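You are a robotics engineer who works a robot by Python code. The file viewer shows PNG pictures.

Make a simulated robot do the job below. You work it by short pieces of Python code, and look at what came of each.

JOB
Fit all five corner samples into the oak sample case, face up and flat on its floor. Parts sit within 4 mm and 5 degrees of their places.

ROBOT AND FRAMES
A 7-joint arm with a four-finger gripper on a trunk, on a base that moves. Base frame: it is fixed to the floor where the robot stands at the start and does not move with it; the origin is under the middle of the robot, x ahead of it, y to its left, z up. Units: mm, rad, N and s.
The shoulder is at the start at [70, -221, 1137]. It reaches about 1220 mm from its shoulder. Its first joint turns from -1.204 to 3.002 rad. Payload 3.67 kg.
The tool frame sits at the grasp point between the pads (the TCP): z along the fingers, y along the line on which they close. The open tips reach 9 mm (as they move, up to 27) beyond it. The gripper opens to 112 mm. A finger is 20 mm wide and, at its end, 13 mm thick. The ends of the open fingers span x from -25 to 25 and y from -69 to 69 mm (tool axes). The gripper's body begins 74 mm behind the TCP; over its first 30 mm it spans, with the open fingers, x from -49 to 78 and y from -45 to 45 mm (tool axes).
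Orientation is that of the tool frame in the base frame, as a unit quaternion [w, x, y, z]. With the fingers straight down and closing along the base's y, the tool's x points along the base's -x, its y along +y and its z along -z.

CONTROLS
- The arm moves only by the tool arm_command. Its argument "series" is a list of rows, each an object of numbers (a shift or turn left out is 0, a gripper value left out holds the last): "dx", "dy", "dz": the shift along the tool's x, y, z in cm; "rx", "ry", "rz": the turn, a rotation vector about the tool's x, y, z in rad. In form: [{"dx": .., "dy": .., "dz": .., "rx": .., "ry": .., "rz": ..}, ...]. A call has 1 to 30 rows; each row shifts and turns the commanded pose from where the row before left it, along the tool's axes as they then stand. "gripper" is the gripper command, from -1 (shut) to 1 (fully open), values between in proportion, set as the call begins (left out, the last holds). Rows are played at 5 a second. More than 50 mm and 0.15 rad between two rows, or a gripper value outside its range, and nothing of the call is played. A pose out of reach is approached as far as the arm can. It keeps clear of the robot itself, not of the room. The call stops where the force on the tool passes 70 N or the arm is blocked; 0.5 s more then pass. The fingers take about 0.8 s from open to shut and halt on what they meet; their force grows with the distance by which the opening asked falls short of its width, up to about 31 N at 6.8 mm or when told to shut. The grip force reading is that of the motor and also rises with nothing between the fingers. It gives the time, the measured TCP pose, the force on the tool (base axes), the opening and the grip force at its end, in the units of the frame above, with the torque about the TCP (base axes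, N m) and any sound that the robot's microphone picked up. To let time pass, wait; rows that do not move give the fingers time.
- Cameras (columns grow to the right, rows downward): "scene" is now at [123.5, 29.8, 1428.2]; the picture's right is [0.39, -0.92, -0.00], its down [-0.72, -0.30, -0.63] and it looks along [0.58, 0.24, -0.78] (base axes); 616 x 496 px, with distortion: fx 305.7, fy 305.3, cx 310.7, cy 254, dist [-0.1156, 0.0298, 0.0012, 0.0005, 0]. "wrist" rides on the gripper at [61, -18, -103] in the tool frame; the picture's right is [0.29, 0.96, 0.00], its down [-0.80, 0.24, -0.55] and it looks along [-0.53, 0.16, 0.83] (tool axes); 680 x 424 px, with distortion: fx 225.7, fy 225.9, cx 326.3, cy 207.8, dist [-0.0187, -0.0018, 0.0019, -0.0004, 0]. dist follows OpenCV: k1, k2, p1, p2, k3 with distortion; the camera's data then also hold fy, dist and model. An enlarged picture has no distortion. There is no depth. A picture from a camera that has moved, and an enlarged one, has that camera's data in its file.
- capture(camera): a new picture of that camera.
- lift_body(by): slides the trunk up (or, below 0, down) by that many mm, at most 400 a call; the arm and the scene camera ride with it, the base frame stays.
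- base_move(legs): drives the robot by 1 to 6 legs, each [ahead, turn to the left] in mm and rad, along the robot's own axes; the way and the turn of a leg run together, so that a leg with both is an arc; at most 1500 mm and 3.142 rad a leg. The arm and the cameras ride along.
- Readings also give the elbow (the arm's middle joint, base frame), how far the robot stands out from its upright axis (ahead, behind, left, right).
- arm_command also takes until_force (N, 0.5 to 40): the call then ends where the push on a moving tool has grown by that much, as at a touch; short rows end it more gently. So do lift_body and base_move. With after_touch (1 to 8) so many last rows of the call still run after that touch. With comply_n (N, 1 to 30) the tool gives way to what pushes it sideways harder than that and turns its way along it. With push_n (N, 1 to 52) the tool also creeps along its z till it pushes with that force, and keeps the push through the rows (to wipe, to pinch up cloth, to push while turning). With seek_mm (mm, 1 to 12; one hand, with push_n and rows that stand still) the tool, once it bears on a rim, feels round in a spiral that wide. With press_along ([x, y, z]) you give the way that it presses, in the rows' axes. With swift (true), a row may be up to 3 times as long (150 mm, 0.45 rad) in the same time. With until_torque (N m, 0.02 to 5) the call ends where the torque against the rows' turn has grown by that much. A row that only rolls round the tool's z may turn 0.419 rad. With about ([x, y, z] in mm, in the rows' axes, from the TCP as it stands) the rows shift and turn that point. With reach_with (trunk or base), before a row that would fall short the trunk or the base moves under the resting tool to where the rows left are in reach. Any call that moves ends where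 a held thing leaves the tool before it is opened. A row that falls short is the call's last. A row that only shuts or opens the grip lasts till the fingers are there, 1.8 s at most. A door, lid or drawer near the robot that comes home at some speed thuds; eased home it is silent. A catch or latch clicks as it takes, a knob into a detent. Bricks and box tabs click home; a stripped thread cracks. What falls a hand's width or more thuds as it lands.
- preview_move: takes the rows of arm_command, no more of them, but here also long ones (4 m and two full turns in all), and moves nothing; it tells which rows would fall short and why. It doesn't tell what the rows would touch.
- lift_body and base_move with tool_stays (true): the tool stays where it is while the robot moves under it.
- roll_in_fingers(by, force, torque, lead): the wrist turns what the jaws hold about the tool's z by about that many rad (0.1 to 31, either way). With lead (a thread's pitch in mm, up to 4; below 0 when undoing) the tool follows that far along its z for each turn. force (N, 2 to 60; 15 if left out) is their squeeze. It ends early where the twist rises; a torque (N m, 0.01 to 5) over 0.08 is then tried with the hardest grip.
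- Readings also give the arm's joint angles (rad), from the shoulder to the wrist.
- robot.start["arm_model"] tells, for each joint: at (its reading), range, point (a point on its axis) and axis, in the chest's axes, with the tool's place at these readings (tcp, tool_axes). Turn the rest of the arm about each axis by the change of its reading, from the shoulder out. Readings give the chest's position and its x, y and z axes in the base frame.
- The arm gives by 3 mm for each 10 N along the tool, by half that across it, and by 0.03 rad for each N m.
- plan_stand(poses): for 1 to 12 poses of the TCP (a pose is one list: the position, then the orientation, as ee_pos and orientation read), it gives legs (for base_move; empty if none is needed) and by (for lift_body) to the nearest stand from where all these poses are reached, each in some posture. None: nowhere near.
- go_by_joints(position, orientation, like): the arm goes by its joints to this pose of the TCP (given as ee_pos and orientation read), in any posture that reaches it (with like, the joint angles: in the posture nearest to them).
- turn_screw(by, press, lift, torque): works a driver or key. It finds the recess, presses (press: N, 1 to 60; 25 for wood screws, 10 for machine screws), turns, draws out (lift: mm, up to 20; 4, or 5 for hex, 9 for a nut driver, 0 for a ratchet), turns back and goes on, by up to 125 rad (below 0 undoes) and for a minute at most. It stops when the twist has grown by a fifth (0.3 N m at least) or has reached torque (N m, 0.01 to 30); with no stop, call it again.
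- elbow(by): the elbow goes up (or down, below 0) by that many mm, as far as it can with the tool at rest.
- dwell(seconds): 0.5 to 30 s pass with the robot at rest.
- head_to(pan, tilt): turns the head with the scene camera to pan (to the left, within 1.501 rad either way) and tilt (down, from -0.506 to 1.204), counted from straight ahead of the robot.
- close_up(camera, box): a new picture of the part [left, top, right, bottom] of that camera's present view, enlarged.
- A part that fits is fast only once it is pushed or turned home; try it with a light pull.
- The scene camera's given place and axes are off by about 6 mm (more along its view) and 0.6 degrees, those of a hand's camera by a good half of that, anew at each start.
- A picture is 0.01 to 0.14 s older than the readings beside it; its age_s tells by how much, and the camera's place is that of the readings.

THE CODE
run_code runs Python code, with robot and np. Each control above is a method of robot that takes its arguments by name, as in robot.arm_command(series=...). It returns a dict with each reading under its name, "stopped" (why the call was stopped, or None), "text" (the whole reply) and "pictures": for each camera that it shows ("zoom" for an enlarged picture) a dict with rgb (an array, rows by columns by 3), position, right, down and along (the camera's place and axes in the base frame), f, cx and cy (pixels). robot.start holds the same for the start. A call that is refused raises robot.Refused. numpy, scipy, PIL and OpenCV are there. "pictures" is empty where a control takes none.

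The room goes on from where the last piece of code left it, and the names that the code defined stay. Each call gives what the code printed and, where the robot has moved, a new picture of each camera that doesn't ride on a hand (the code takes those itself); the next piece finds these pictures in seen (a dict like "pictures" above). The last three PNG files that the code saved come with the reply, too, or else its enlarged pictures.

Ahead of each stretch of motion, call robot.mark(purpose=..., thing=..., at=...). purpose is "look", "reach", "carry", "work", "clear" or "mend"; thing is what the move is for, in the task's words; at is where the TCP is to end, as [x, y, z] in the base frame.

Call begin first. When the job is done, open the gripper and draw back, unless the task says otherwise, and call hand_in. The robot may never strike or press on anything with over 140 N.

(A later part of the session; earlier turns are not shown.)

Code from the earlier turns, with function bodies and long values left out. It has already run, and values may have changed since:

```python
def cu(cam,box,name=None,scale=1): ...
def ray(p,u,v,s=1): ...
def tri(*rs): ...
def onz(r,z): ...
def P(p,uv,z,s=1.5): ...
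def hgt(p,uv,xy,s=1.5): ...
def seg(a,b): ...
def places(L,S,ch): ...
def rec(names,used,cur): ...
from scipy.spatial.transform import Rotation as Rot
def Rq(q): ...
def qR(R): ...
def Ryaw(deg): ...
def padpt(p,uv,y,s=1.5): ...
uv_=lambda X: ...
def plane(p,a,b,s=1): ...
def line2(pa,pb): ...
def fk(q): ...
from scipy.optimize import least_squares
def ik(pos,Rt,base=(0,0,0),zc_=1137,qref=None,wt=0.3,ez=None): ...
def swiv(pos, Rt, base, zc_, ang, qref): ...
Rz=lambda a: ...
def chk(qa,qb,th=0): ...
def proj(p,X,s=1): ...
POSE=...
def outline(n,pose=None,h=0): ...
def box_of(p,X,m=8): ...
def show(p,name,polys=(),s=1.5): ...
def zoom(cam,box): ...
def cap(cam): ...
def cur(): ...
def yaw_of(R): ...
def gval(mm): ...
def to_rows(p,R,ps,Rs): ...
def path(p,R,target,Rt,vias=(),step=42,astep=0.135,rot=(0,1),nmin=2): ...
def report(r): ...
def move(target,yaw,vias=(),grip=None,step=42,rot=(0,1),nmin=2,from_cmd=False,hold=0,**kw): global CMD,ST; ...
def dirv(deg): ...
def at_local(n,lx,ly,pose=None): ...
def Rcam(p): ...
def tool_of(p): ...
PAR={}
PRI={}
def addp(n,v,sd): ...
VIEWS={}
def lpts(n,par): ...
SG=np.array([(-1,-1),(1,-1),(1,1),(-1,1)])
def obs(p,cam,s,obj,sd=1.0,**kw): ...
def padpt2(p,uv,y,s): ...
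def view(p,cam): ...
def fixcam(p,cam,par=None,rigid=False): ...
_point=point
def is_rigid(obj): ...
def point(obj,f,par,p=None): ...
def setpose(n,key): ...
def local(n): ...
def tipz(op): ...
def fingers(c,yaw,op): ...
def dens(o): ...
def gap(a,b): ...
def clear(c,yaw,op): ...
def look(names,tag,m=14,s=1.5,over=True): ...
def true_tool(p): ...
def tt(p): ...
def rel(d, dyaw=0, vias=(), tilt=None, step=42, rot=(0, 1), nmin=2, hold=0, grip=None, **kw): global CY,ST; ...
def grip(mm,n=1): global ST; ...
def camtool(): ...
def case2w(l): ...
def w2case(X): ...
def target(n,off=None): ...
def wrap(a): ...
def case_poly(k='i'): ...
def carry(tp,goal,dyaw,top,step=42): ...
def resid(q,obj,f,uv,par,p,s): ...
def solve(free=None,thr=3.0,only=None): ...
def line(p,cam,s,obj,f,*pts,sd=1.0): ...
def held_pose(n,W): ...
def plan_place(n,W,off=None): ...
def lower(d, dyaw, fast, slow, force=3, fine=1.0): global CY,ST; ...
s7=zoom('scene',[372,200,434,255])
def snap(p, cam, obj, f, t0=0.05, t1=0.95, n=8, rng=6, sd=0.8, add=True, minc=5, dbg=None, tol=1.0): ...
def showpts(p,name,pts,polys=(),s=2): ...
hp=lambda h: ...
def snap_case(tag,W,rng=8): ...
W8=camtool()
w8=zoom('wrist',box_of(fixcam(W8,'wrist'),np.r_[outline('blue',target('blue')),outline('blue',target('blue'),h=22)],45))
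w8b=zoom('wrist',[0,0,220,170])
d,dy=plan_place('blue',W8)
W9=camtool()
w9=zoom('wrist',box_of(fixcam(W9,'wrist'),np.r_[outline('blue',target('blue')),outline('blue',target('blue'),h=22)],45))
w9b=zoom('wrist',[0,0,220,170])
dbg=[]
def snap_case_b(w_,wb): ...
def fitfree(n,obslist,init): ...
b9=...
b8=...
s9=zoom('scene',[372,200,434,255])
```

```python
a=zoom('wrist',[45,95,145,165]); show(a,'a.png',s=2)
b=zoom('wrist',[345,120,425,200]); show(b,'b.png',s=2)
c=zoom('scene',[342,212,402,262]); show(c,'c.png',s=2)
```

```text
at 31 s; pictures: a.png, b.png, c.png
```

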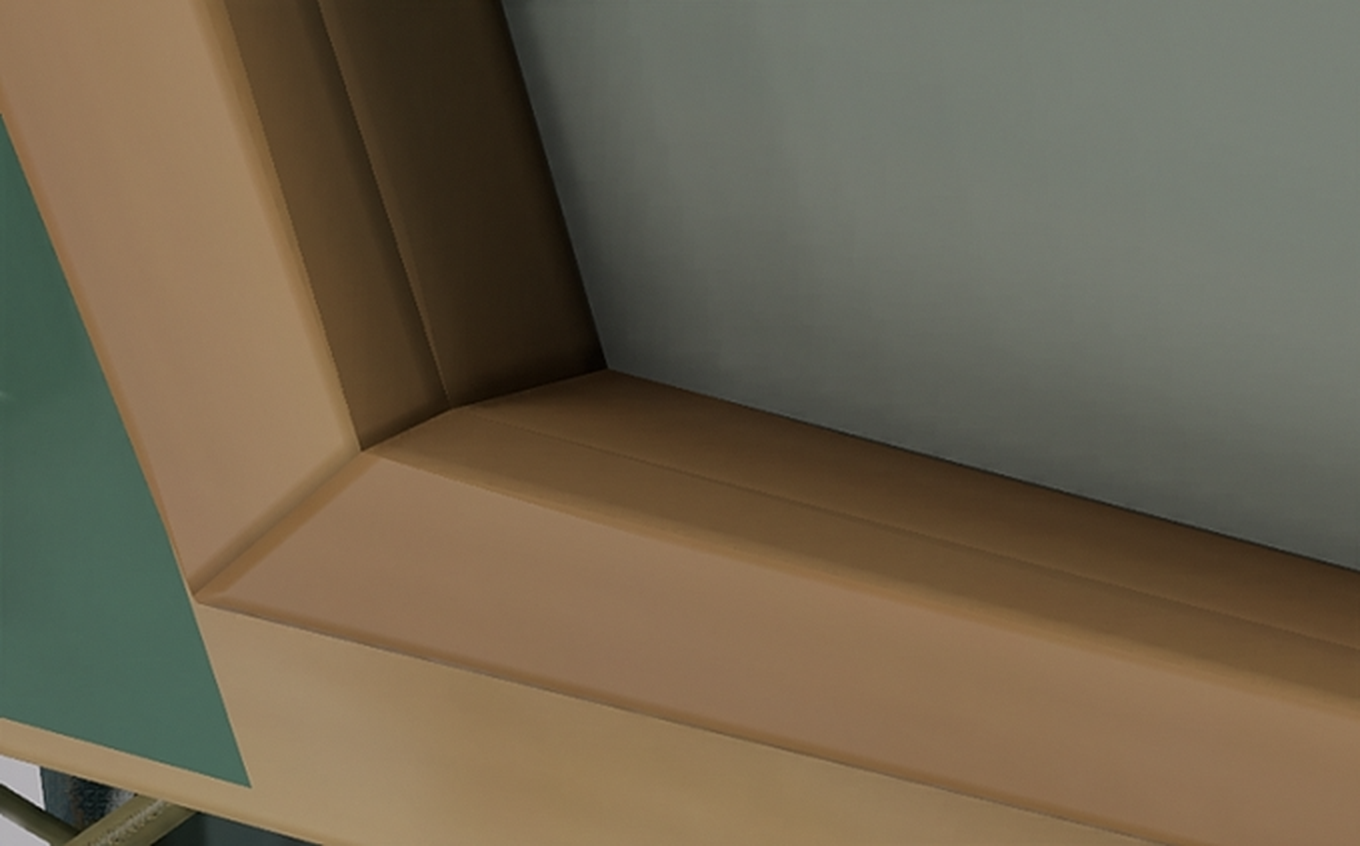

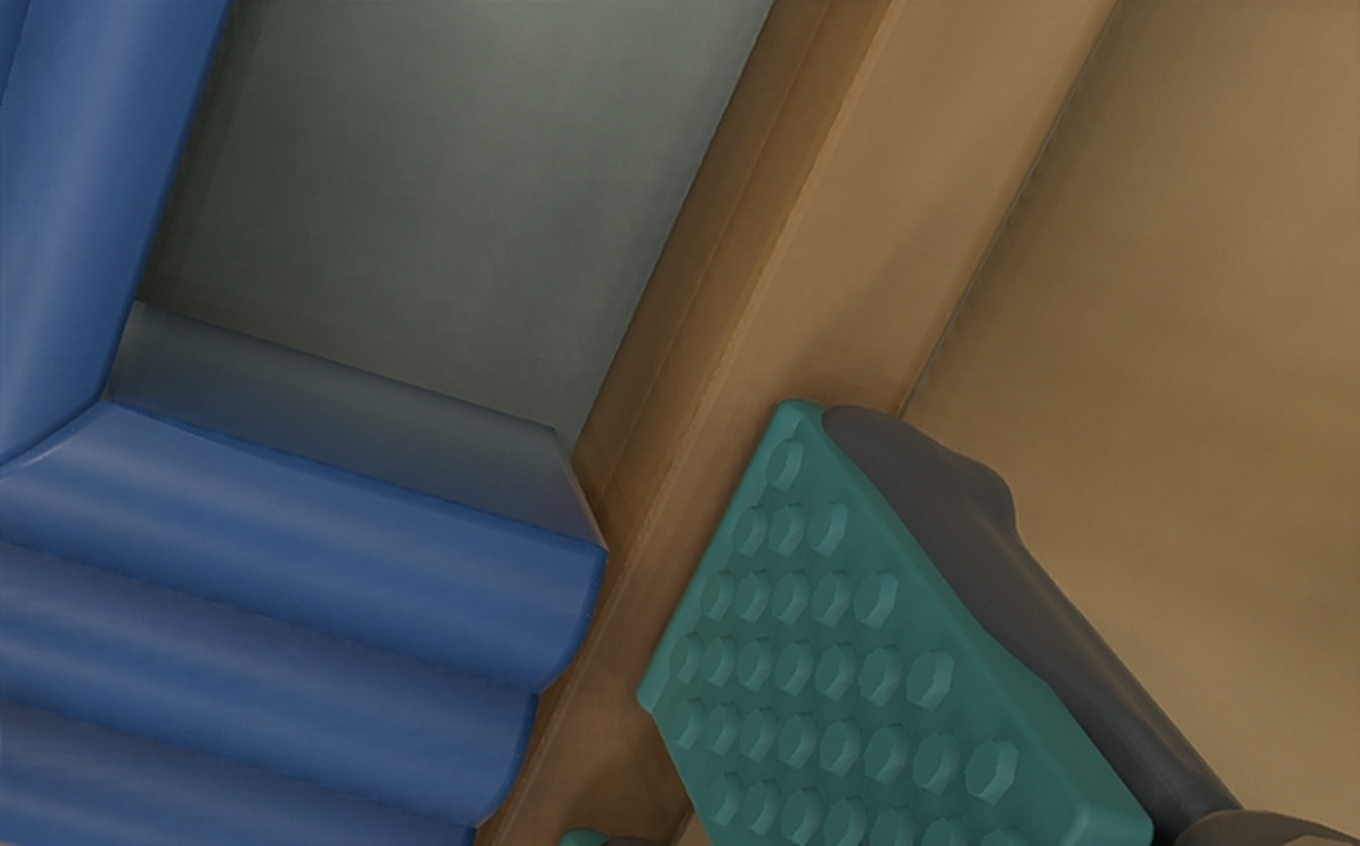

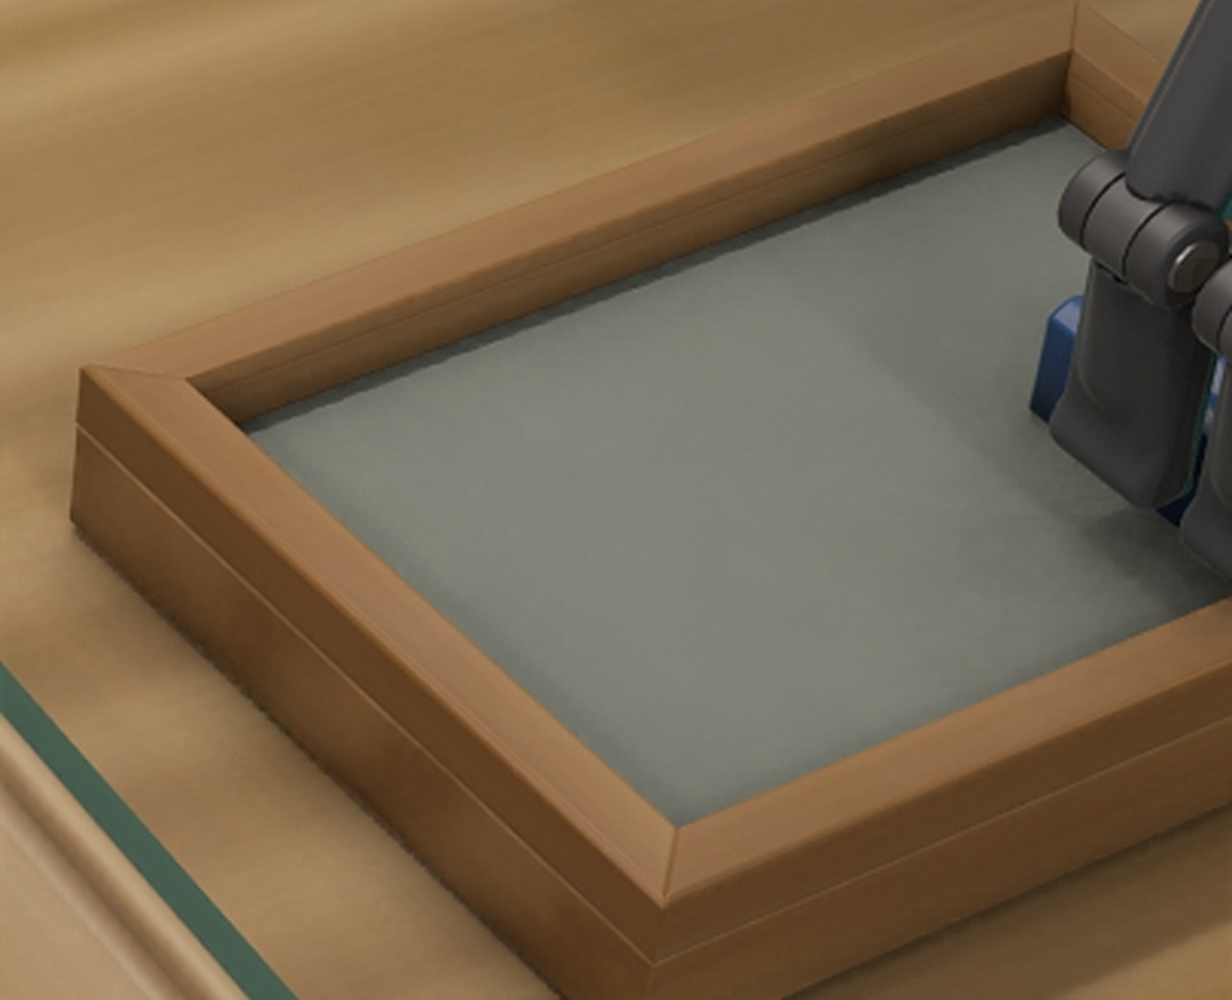

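```python
addp('cdim',[182,122.5,13,12,19.5,1,7.5],3)
_point0=_point
def _point(obj,f,par,p=None):
    if obj=='case':
        i=int(f[0]);k=f[1:]; x,y,z,a=par['case']; A,B,t,dp,hb,fl,hk=par['cdim']
        m={'o':t,'b':t,'i':fl,'f':0,'k':0}[k]
        return Rz(np.radians(a))@np.r_[SG[i]*[A/2+m,B/2+m],{'o':dp,'i':dp,'f':0,'b':-hb,'k':hk}[k]]+[x,y,z]
    return _point0(obj,f,par,p)
obs(a,'wrist',2,'case',2,_0f=(607,368),_0k=(450,408),_0i=(361,450),_0o=(194,600))
line(a,'wrist',2,'case','0k_3k',(320,0),sd=2); line(a,'wrist',2,'case','0k_1k',(1360,651),sd=2)
line(b,'wrist',2,'case','1f_2f',(774,0),(571,455),sd=2); line(b,'wrist',2,'case','1k_2k',(828,0),(605,495),sd=2); line(b,'wrist',2,'case','1i_2i',(888,0),(622,565),sd=2.5); line(b,'wrist',2,'case','1o_2o',(1122,0),(905,412),sd=2.5)
T=target('blue'); addp('blueC',[T[0],T[1],T[3]],10)
obs(w9,'wrist',2,'blueC',1.2,**{'_'+k:v for k,v in b9.items()})
obs(b,'wrist',2,'blueC',2,_2t=(608,550),_2b=(554,428),_3t=(102,400))
obs(s9,'scene',2,'blueC',1.5,_5b=(420,590),_1t=(919,589))
obs(s9,'scene',2,'case',1.5,_1o=(1036,637),_2o=(462,226),_2i=(457,271),_2f=(449,330),_0i=(103,968))
obs(c,'scene',2,'case',1.5,_0o=(664,903),_0i=(678,828),_3o=(80,367),_3i=(188,379),_3b=(71,522),_2i=(1071,50),_2f=(1062,114))
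solve(); 
def rep(n,key):
    setpose(n,key); print(n,'case frame\n',w2case(outline(n)).T[:2],'\n off nominal',(w2case(outline(n))-w2case(outline(n,target(n,(0,0))))).mean(0),'ang',round(wrap(POSE[n][3]-target(n)[3]),2))
rep('blue','blueC'); tt(W8); tt(W9)
```

```text
rms 0.74
  off scene black0 0t [200. 531.] [-4.65  3.72]
  off scene red0 3b [543. 450.] [ 4.7  -0.41]
  off wrist case 0i [361. 450.] [11.54 -2.54]
wrist [ 0.24  1.77 -0.86 -0.07 -0.09 -0.44] +- [0.16 0.28 0.54 0.07 0.06 0.06]
scene [-3.05  1.83  0.29  0.11  0.05 -0.37] +- [1.14 0.99 1.03 0.06 0.07 0.06]
tray [826.77] +- [0.59]
wc [28.58 29.99] +- [0.07 0.03]
case [742.93 135.63 841.89 -40.76] +- [0.28 0.34 0.58 0.07]
cdim [180.4  120.79  13.85  10.96  20.61   2.1    8.65] +- [0.33 0.31 0.13 0.19 0.28 0.14 0.13]
h_white [18.47 18.14] +- [0.29 0.23]
h_gold [18.97 19.2 ] +- [0.32 4.  ]
h_black [19.67 20.  ] +- [0.38 4.  ]
h_red [15.67 16.  ] +- [0.21 0.29]
h_blue [18.32 18.19] +- [0.19 0.2 ]
white0 [607.61 631.64 -85.71] +- [0.59 0.53 0.1 ]
gold0 [694.99 438.27  60.78] +- [0.48 0.44 0.14]
black0 [438.69 455.27 -35.51] +- [0.54 0.52 0.17]
red0 [603.07 289.36 130.02] +- [0.36 0.34 0.13]
blue0 [685.62 334.18  58.51] +- [0.45 0.41 0.34]
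blue1 [607.2  372.89  57.79] +- [0.37 0.33 0.1 ]
pad [24.66  5.26  0.26 43.49  1.71] +- [0.14 0.13 0.22 0.35 0.18]
tip111.7 [8.61] +- [0.36]
tip79.8 [20.62] +- [0.47]
blueH [-14.28  29.23 -36.23 -89.85   0.08   0.18] +- [0.29 0.17 0.52 0.14 0.35 0.33]
tip58.9 [25.36] +- [0.83]
blueC [726.31  70.8  -40.95] +- [0.31 0.37 0.17]
blue case frame
 [[ 29.74  88.31  88.41  58.42  58.52  29.93]
 [-59.96 -60.15 -31.57 -31.47  -1.48  -1.38]] 
 off nominal [-0.87 -0.76  0.  ] ang -0.19
true tool [757.86  62.43 879.95] 48.97 [    2.3     1.8 -1000. ]
true tool [758.28  60.79 878.55] 48.98 [   -0.1     1.5 -1000. ]
at 31 s; pictures: none, as the robot has not moved
```

```python
TGT={'gold':((0,0),90,(-.6,-.6)),'white':((5,3),180,(.6,.7)),'black':((1,2),0,(0,0)),'red':((3,1),180,(-.1,-.3)),'blue':((4,0),0,(0,0))}
for n in ('white','gold','black','red'): setpose(n,n+'0')
g=at_local('red',58.5,14.3); yw=POSE['red'][3]-180; print(g,yw,clear(g,yw,52))
tp,tR=true_tool(W9); CY=yaw_of(tR)
robot.mark(purpose='reach',thing='red corner sample',at=[g[0],g[1],860])
g[2]=890
carry(tp,g,wrap(yw-CY),945)
grip_pending=True
W10,w10=look(['red'],'a',20,s=2); show(w10,'b.png',s=2)
```

```text
[554.5  324.96 826.77] -49.975649660319846 {'white': 152.1, 'gold': 141.5, 'black': 34.5, 'red': 4.9, 'blue': 270.9}
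19 rows; d [-203.8  264.2   11.5] -98.95
t 36.1 pos [555.5, 323.9, 889.8] yaw -49.80 ztool [   -1.      2.7 -1000. ] F [0.3, -0.4, 0.1] T [0.0, -0.01, 0.0] open 70.0 0.2 elbow (279, -493) 1186.7 q [1.997, 1.328, 1.026, 1.96, 1.614, 1.412, 2.496] stopped None
cam tool [555.54 325.21 891.32] -49.83 [   -1.5     1.1 -1000. ]
at 36 s; pictures: scene, a.png, b.png
```

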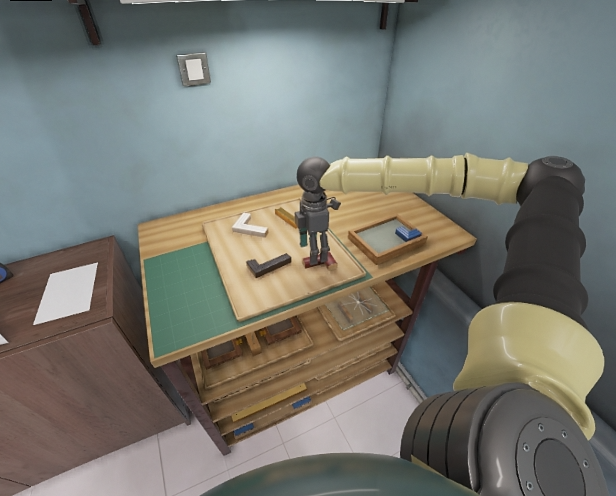

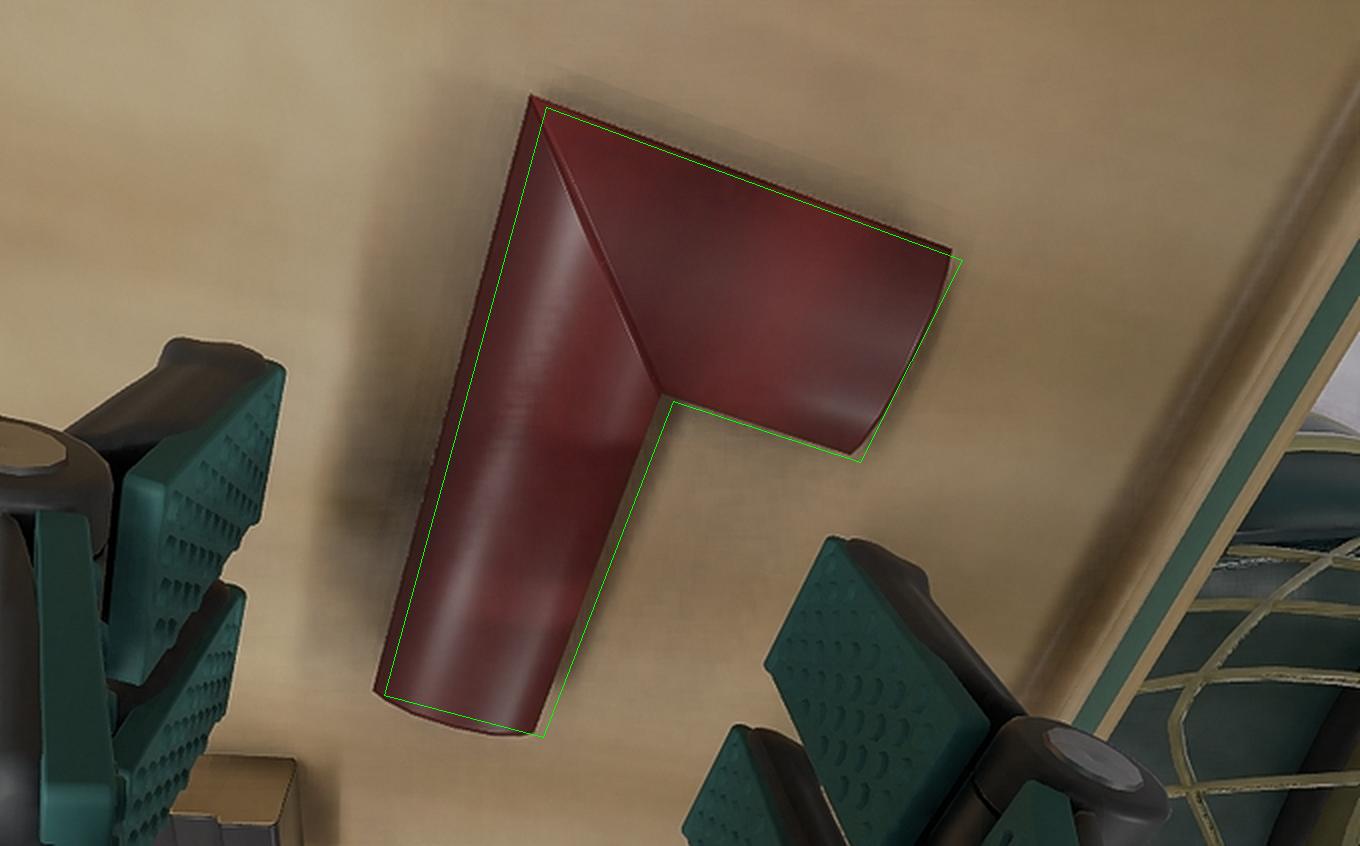

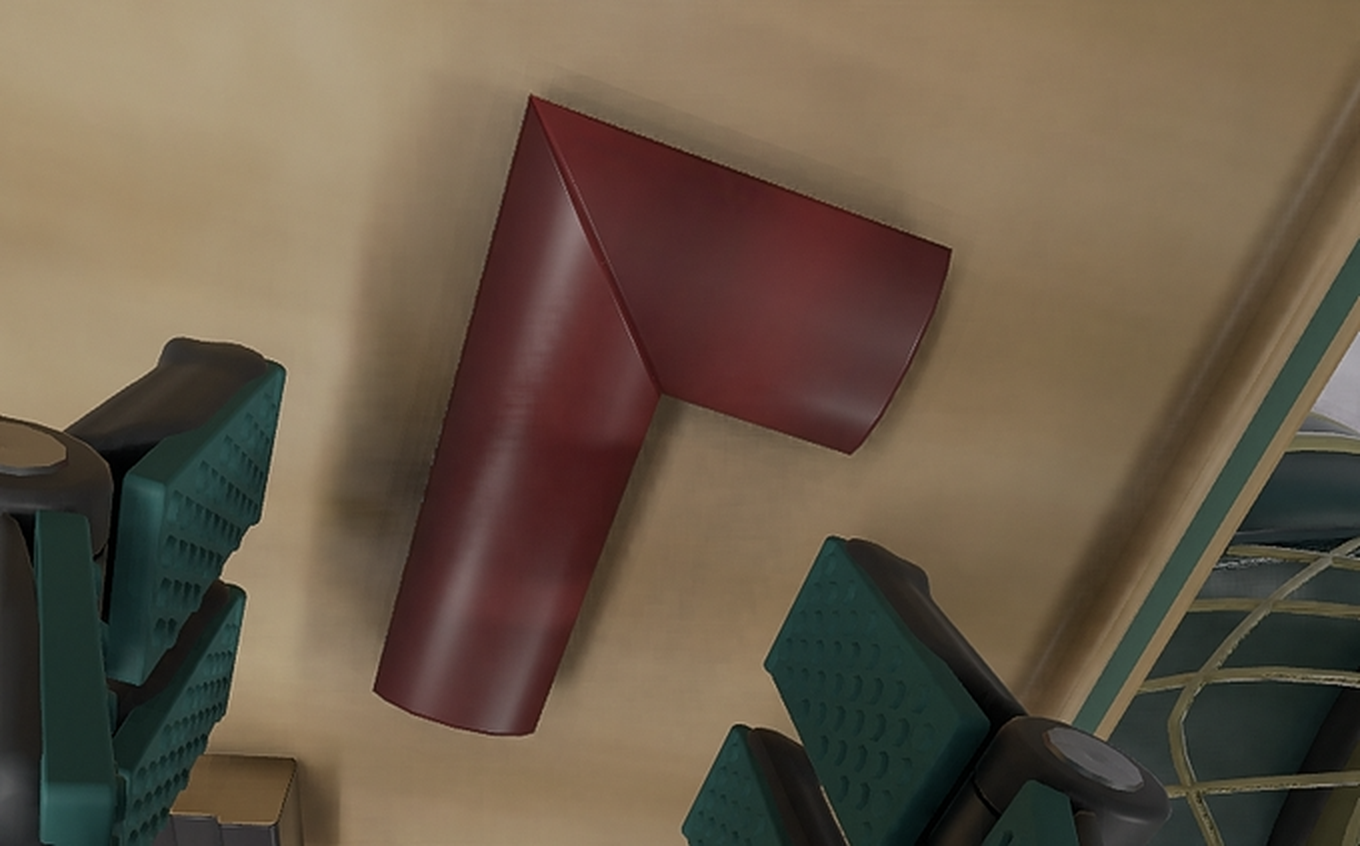

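```python
for k,c_ in VIEWS.items():
    if c_=='wrist': PRI[k]=(np.zeros(6),np.array([.8]*3+[.08]*3))
def view(p,cam):
    key=cam+str(tuple(np.round(p['position'],1)))
    if key not in VIEWS:
        VIEWS[key]=cam; addp(key,np.zeros(6),[.8]*3+[.08]*3 if cam=='wrist' else [.8]*3+[.05]*3)
    return key
obs(w10,'wrist',2,'red0',1.2,_0t=(531,95),_1t=(373,690),_2t=(534,734),_3t=(661,393),_4t=(850,455),_5t=(952,249))
obs(w10,'wrist',2,'black0',1.5,_1b=(296,758))
solve(only=['wrist','tray','red0','case','cdim','wc'])
setpose('red','red0'); tp,tR=tt(W10); g=at_local('red',58.5,14.3); g[2]=PAR['tray'][0]+6+27
CY=yaw_of(tR); dy=wrap(POSE['red'][3]-180-CY)
rel(g-tp,dy,vias=[np.r_[(g-tp)[:2],-5]],step=12,grip=gval(50))
W11=camtool(); print('want',g)
```

```text
rms 0.73
  off scene black0 0t [200. 531.] [-4.4   3.74]
  off scene red0 3b [543. 450.] [ 4.61 -0.39]
  off wrist case 0i [361. 450.] [11.62 -2.59]
wrist [ 0.31  1.78 -0.66 -0.08 -0.12 -0.4 ] +- [0.16 0.28 0.52 0.07 0.06 0.06]
tray [826.64] +- [0.6]
wc [28.59 29.99] +- [0.07 0.03]
case [743.16 135.61 841.84 -40.8 ] +- [0.32 0.37 0.6  0.07]
cdim [180.35 120.81  13.83  10.97  20.61   2.08   8.65] +- [0.34 0.31 0.13 0.19 0.28 0.14 0.13]
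red0 [603.58 289.52 130.03] +- [0.35 0.35 0.11]
true tool [554.13 324.47 891.21] -49.83 [   -2.2     0.9 -1000. ]
5 rows; d [  0.9   0.6 -31.6] -0.14
t 37.3 pos [556.1, 323.8, 860.0] yaw -49.80 ztool [   -3.6     1.7 -1000. ] F [0.3, 0.3, 0.6] T [-0.01, 0.01, 0.01] open 49.8 0.1 elbow (280, -490) 1181.5 q [1.962, 1.321, 1.0, 1.953, 1.59, 1.358, 2.498] stopped None
cam tool [556.39 324.03 859.75] -50.0 [   -1.1    -0.3 -1000. ]
want [555.   325.11 859.64]
at 37 s; pictures: scene
```

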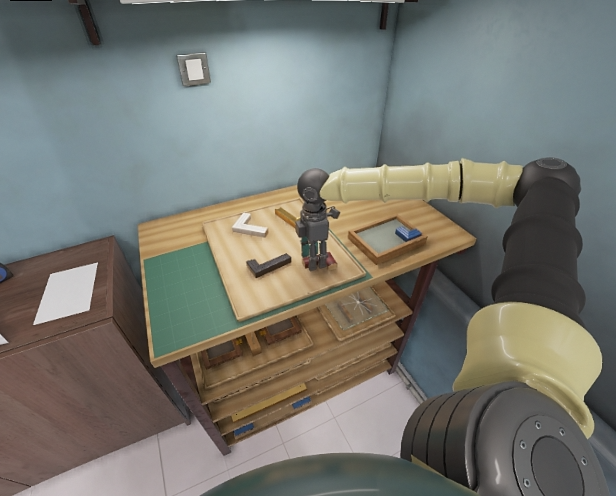

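```python
W11,w11=look(['red'],'a',20,s=1.5)
grip(20,1)
W12,w12=look(['red'],'b',20,s=2,over=False)
```

```text
cam tool [556.39 324.03 859.75] -50.0 [   -1.1    -0.3 -1000. ]
t 38.1 pos [556.2, 324.0, 859.6] yaw -49.80 ztool [   -3.6     1.7 -1000. ] F [0.1, 0.5, -0.5] T [-0.02, 0.0, 0.04] open 28.7 24.8 elbow (286, -490) 1180.4 q [1.962, 1.319, 1.0, 1.951, 1.59, 1.358, 2.496] stopped None
mean force [0.05, 0.43, 0.3]
cam tool [556.4  324.28 859.31] -50.0 [   -2.      0.2 -1000. ]
at 38 s; pictures: scene, a.png, b.png
```

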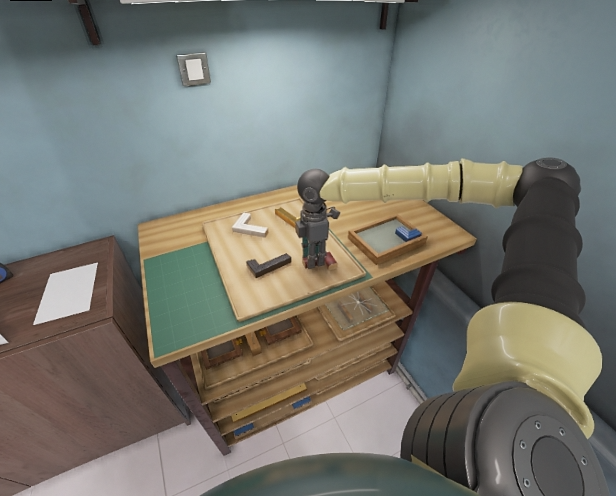

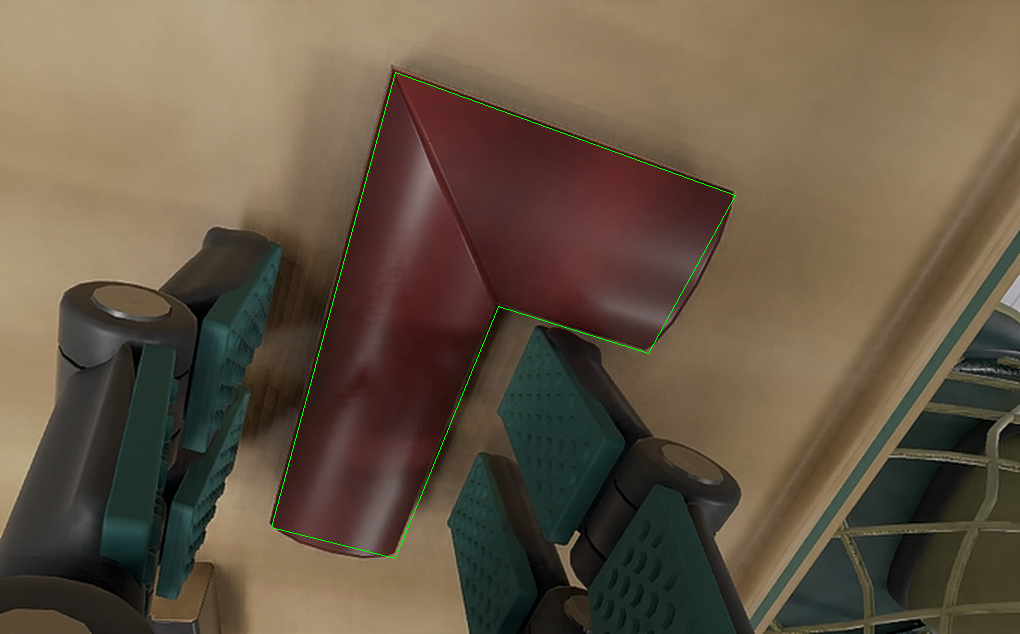

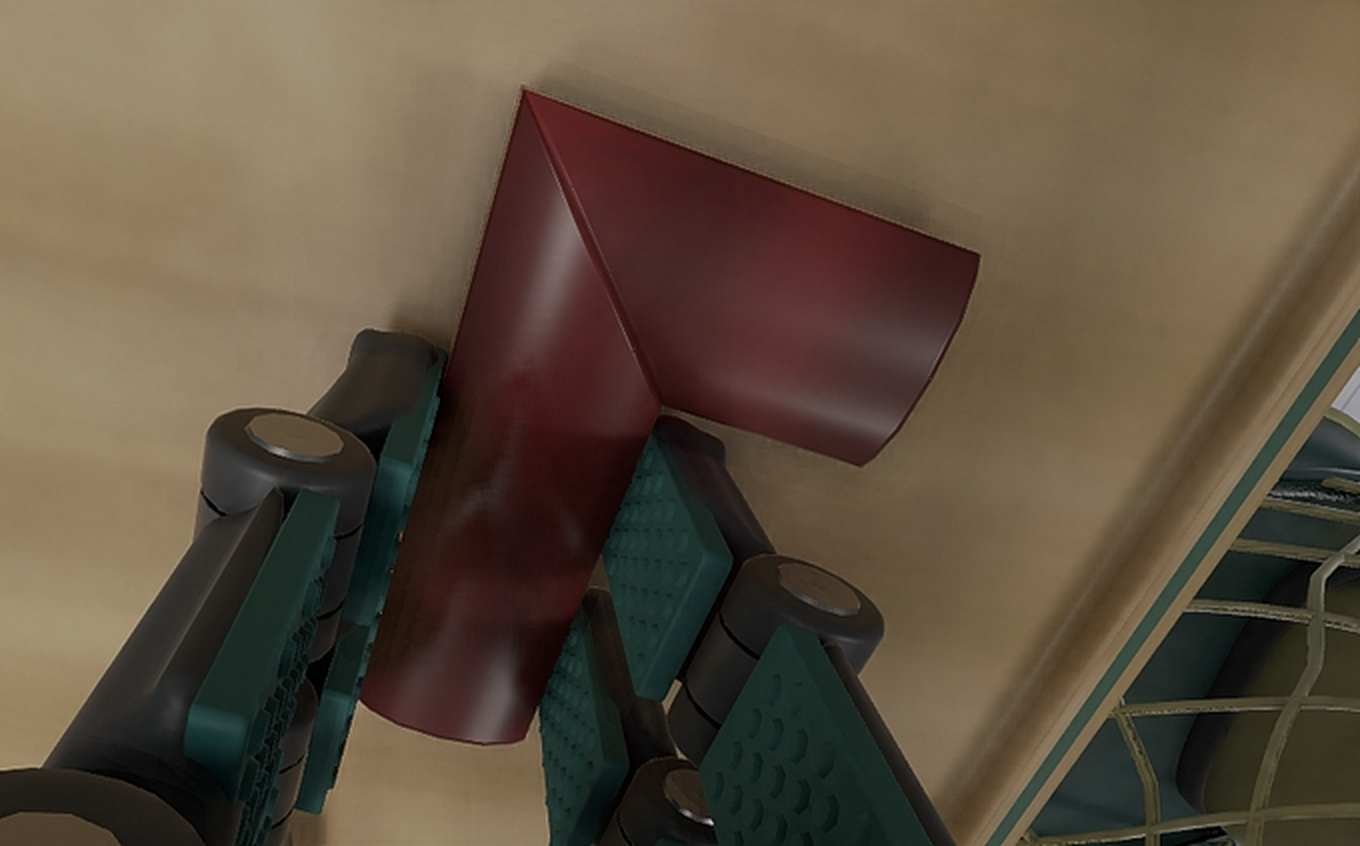

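```python
addp('redH',[58,14.3,-33,180,0,0],[3,1,1.2,1,.7,.7])
obs(w12,'wrist',2,'redH',1.2,_0t=(525,90),_1t=(358,700),_2t=(526,739),_3t=(661,406),_4t=(861,466),_5t=(980,255))
solve(free=['redH'])
def goal_for(n,T):
    v=PAR[n+'H']; yaw=T[3]-v[3]; return np.array(T[:3])-Rz(np.radians(yaw))@v[:3], yaw
T=target('red',(-.7,-.1)); goal,yw=goal_for('red',T); print(goal,yw)
robot.mark(purpose='carry',thing='red corner sample',at=list(goal))
tp,tR=tool_of(W12); tp=tp+[-.5,0,.2]; CY=yaw_of(tR)
carry(tp,goal+[0,0,25],wrap(yw-CY),935)
W13=camtool()
def case_view(W,tag,polys=()):
    show(fixcam(W,'wrist'),tag+'.png',[(case_poly('f'),'red'),(case_poly('o'),'red')]+list(polys),2)
case_view(W13,'a',[(outline('blue',h=18.2),'lime'),(outline('red',T),'yellow')])
w13=zoom('wrist',[230,0,530,230]); show(w13,'b.png',s=2)
s13=zoom('scene',[342,205,434,270]); show(s13,'c.png',s=2)
```

```text
rms 0.57
redH [ 57.86  14.3  -32.66 180.02  -0.26   0.29] +- [0.16 0.2  0.61 0.15 0.51 0.39]
[711.15 143.32 874.49] -40.824326893786264
10 rows; d [ 155.3 -181.    40. ] 9.18
t 41.4 pos [709.7, 145.7, 901.1] yaw -40.96 ztool [    3.     -3.3 -1000. ] F [-0.7, 0.9, -0.9] T [-0.01, -0.03, 0.01] open 28.7 30.3 elbow (147, -547) 1123.9 q [2.135, 1.63, 1.019, 1.808, 1.527, 1.595, 1.923] stopped None
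cam tool [708.83 144.47 903.79] -40.95 [    0.9    -2.  -1000. ]
at 41 s; pictures: scene, a.png, b.png, c.png
```

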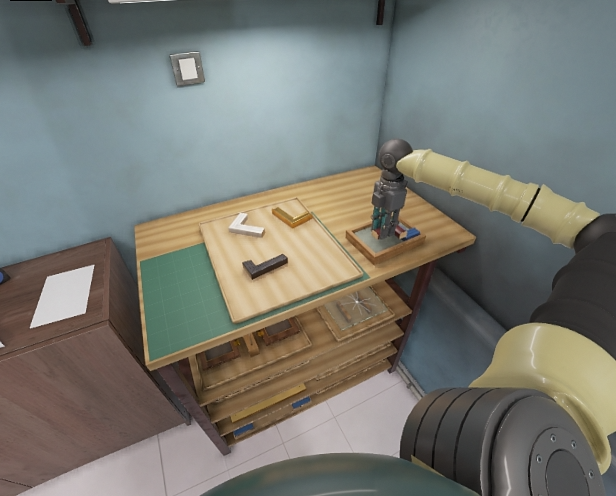

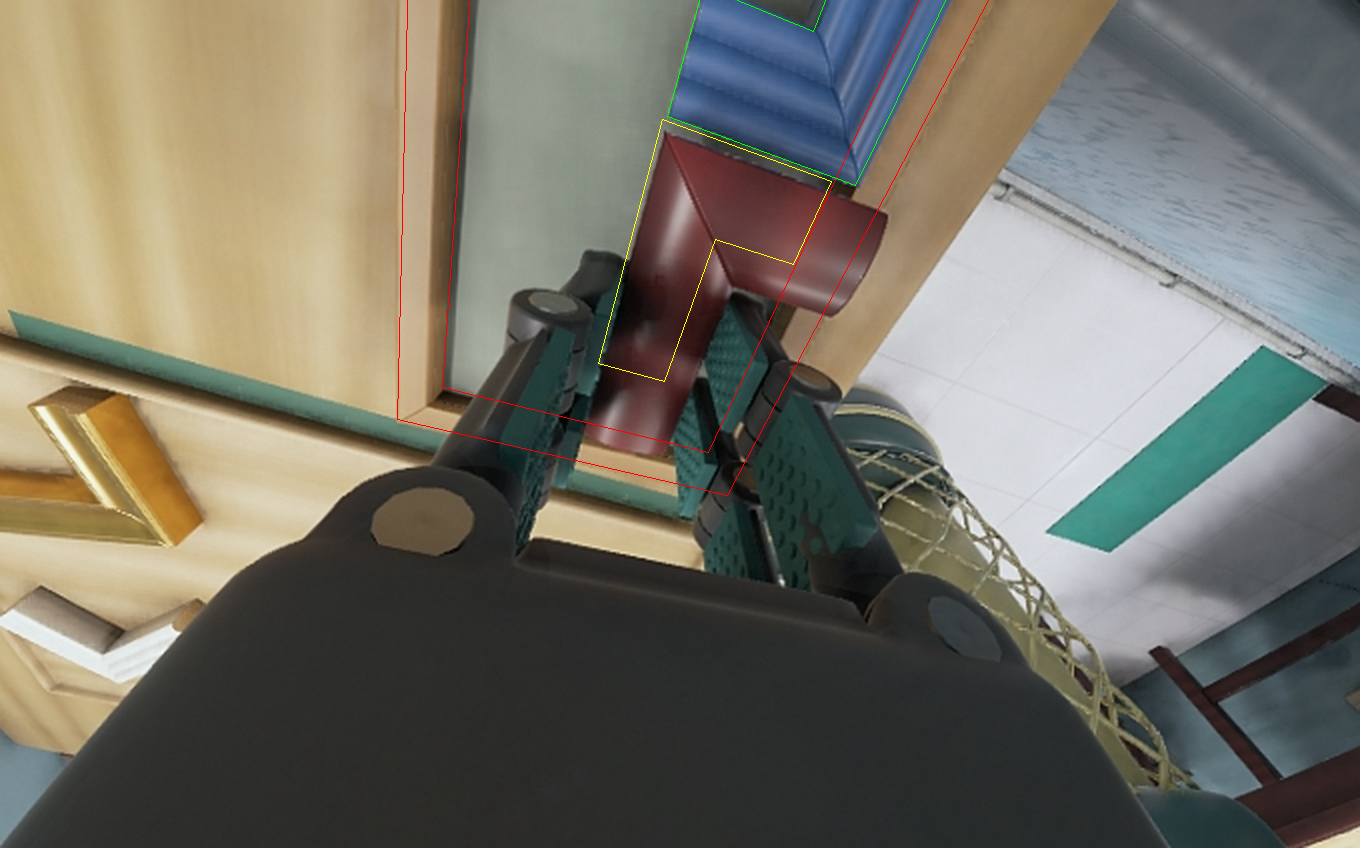

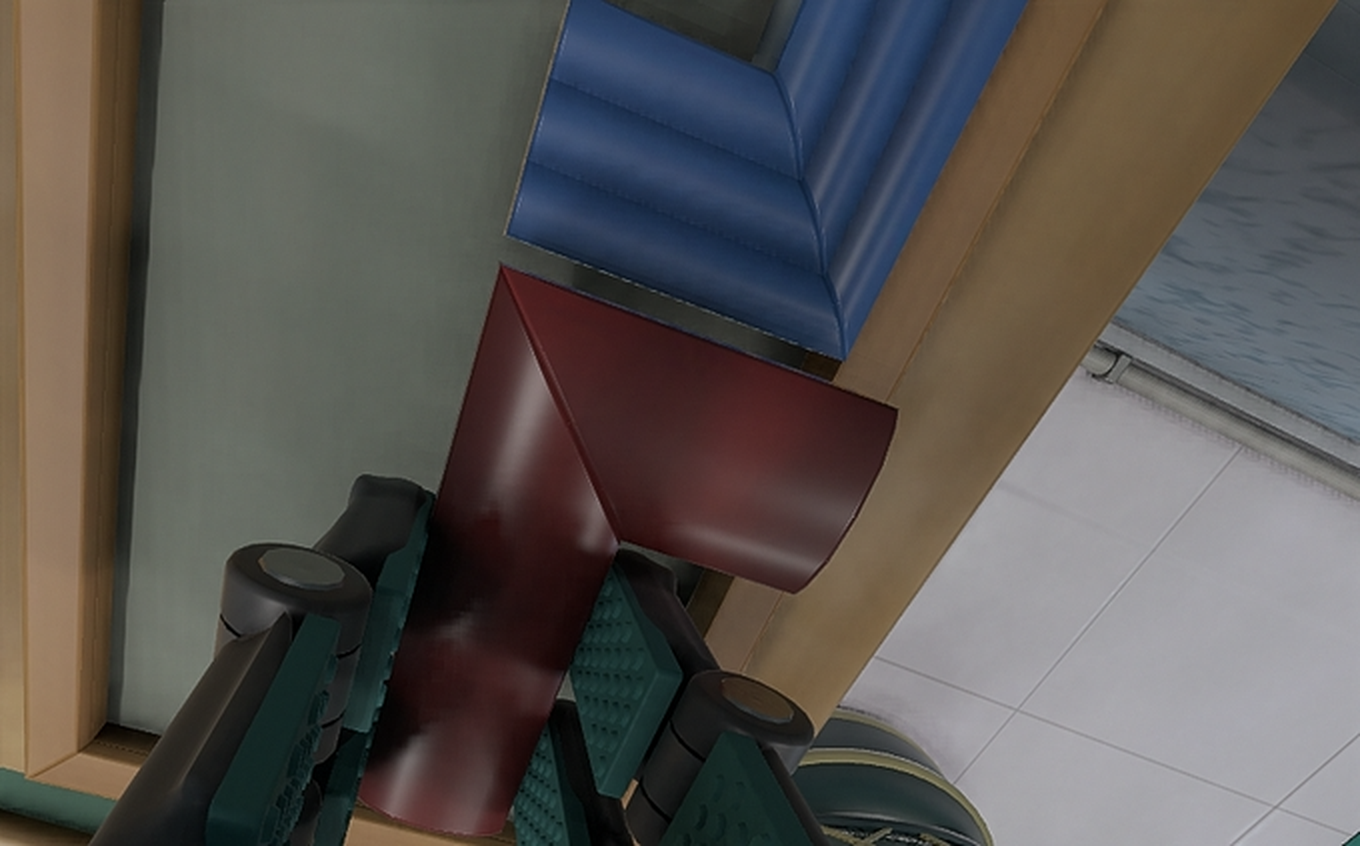

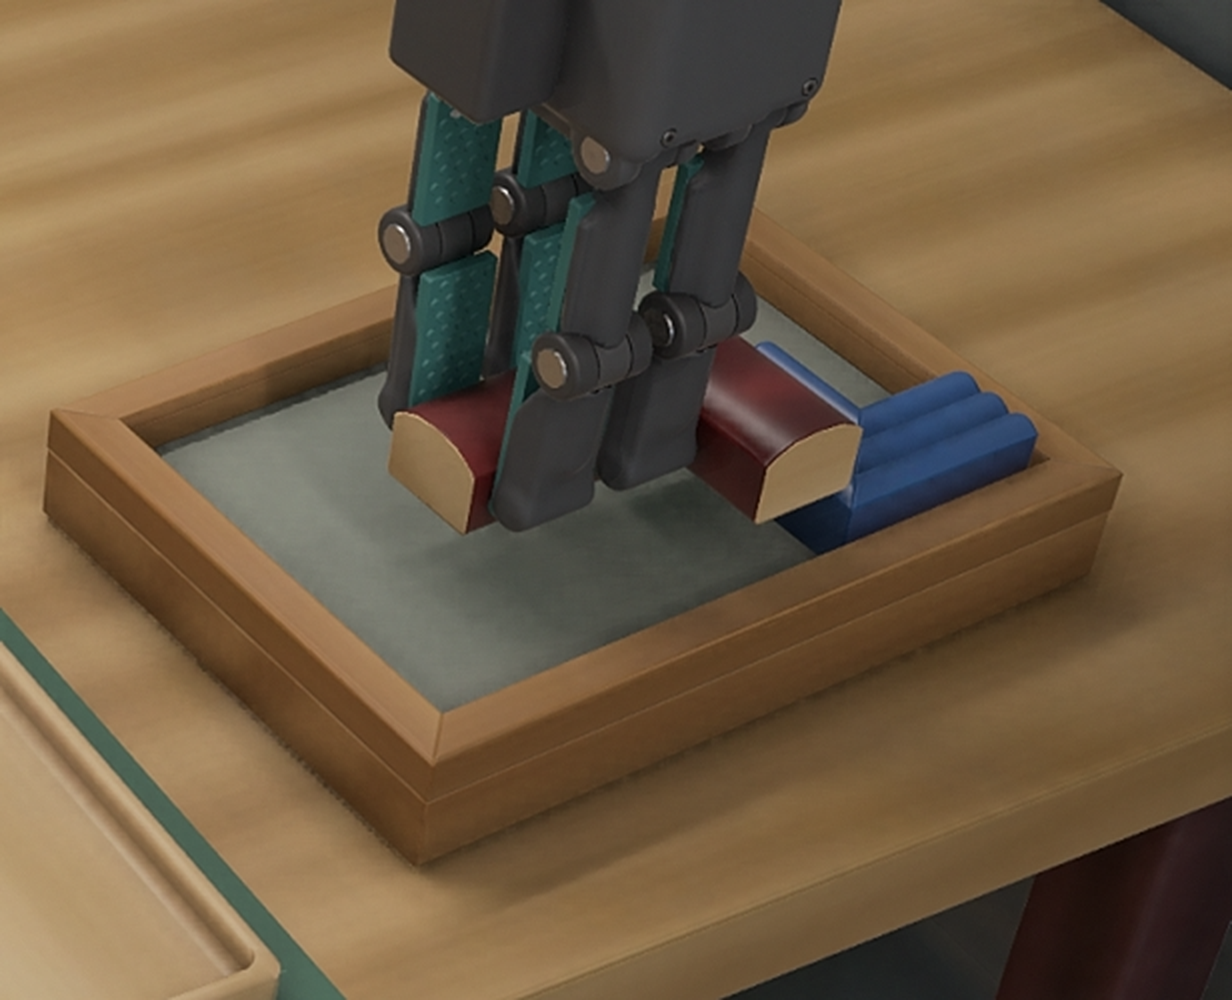

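```python
obs(w13,'wrist',2,'blueC',1.2,_5t=(507,234),_0t=(845,361),_3t=(777,72))
obs(w13,'wrist',2,'redH',1.2,_0t=(500,264),_5t=(898,409),_4t=(795,594),_3t=(619,541),_2t=(503,833))
obs(w13,'wrist',2,'case',1.5,_3f=(108,721),_3o=(27,778),_3i=(80,752))
line(w13,'wrist',2,'case','2o_3o',(18,0),(22,400),sd=1.5); line(w13,'wrist',2,'case','0o_1o',(1107,0),(890,398),(745,667),sd=1.5)
obs(s13,'scene',2,'case',1.3,_0o=(435,762),_1o=(1122,473),_3o=(51,410),_0i=(442,712),_3i=(120,418),_0b=(421,866),_3b=(43,513),_1b=(1089,572))
obs(s13,'scene',2,'blueC',1.3,_1t=(1037,434),_0t=(852,505))
solve(only=['wrist','blueC','redH','case','cdim','wc'])
rep('blue','blueC')
d,dy=plan_place('red',W13,(-.5,-.1))
def held_poly(n,W,h):
    c,Rw=held_pose(n,W); return np.c_[lpts(n,PAR),np.full(6,h)]@Rw.T+c
show(fixcam(s13,'scene'),'a.png',[(held_poly('red',W13,0),'lime'),(held_poly('red',W13,15.8),'yellow')],2)
```

```text
rms 0.74
  off scene black0 0t [200. 531.] [-4.24  3.67]
  off scene red0 3b [543. 450.] [ 4.53 -0.33]
  off wrist case 0i [361. 450.] [12.39 -2.33]
wrist [ 0.33  1.8  -0.63 -0.07 -0.13 -0.4 ] +- [0.16 0.27 0.48 0.06 0.06 0.06]
wc [28.61 29.99] +- [0.06 0.03]
case [743.06 135.42 841.99 -40.8 ] +- [0.3  0.33 0.56 0.07]
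cdim [180.38 120.62  13.91  10.86  20.8    2.16   8.65] +- [0.32 0.29 0.13 0.18 0.26 0.13 0.13]
blueC [726.47  70.72 -41.03] +- [0.33 0.36 0.15]
redH [ 57.86  14.38 -32.62 180.08  -0.14   0.28] +- [0.25 0.21 0.68 0.14 0.5  0.35]
blue case frame
 [[ 29.72  88.32  88.43  58.45  58.56  29.95]
 [-59.82 -60.05 -31.44 -31.32  -1.33  -1.22]] 
 off nominal [-0.86 -0.63  0.  ] ang -0.23
true tool [709.24 144.88 902.94] -40.94 [    1.3    -2.1 -1000. ]
outline now (case frame)
 [[ 26.19 -62.4  -62.43  -2.45  -2.49  26.12]
 [ -0.73  -0.62 -29.24 -29.31 -59.3  -59.33]
 [ 28.45  27.81  27.76  28.19  28.14  28.35]] 
 target
 [[ 28.81 -59.79 -59.79   0.19   0.19  28.81]
 [ -0.79  -0.79 -29.41 -29.41 -59.4  -59.4 ]
 [  0.     0.     0.     0.     0.     0.  ]]
need d [  1.9   -1.82 -28.12] in case axes [  2.63  -0.13 -28.12] dyaw 0.07 tilt [-0.38  0.19 57.3 ]
at 41 s; pictures: a.png
```

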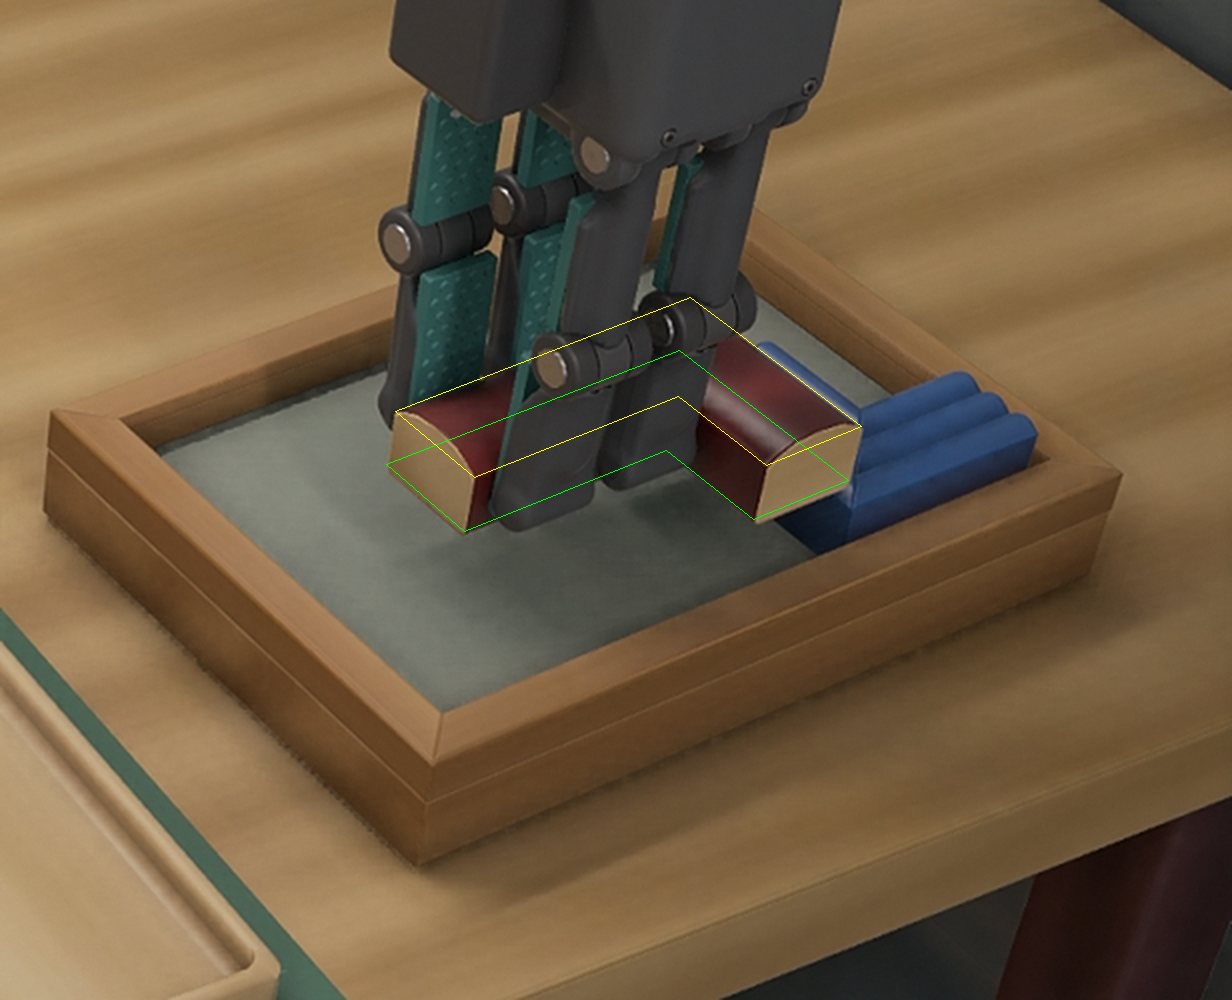

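```python
d,dy=plan_place('red',W13,(-1.3,.5))
lower(d,dy,25.5,0)
W14=camtool()
w14=zoom('wrist',[200,0,530,240]); show(w14,'a.png',s=2)
s14=zoom('scene',[342,205,434,270]); show(s14,'b.png',s=2)
```

```text
true tool [709.24 144.88 902.94] -40.94 [    1.3    -2.1 -1000. ]
outline now (case frame)
 [[ 26.19 -62.4  -62.43  -2.45  -2.49  26.12]
 [ -0.73  -0.62 -29.24 -29.31 -59.3  -59.33]
 [ 28.45  27.81  27.76  28.19  28.14  28.35]] 
 target
 [[ 28.01 -60.59 -60.59  -0.61  -0.61  28.01]
 [ -0.19  -0.19 -28.81 -28.81 -58.8  -58.8 ]
 [  0.     0.     0.     0.     0.     0.  ]]
need d [  1.69  -0.84 -28.12] in case axes [  1.83   0.47 -28.12] dyaw 0.07 tilt [-0.38  0.19 57.3 ]
t 44.0 pos [713.1, 143.2, 873.9] yaw -40.86 ztool [   -2.6    -1.2 -1000. ] F [0.2, 0.7, 0.0] T [0.04, 0.02, 0.01] open 28.7 30.8 elbow (147, -548) 1120.6 q [2.112, 1.628, 0.986, 1.789, 1.52, 1.538, 1.908] stopped None
['time: 44.0', 'ee_pos: [713.1, 143.2, 873.9]']
cam tool [713.85 144.48 875.89] -41.02 [   -1.1    -2.7 -1000. ]
at 44 s; pictures: scene, a.png, b.png
```

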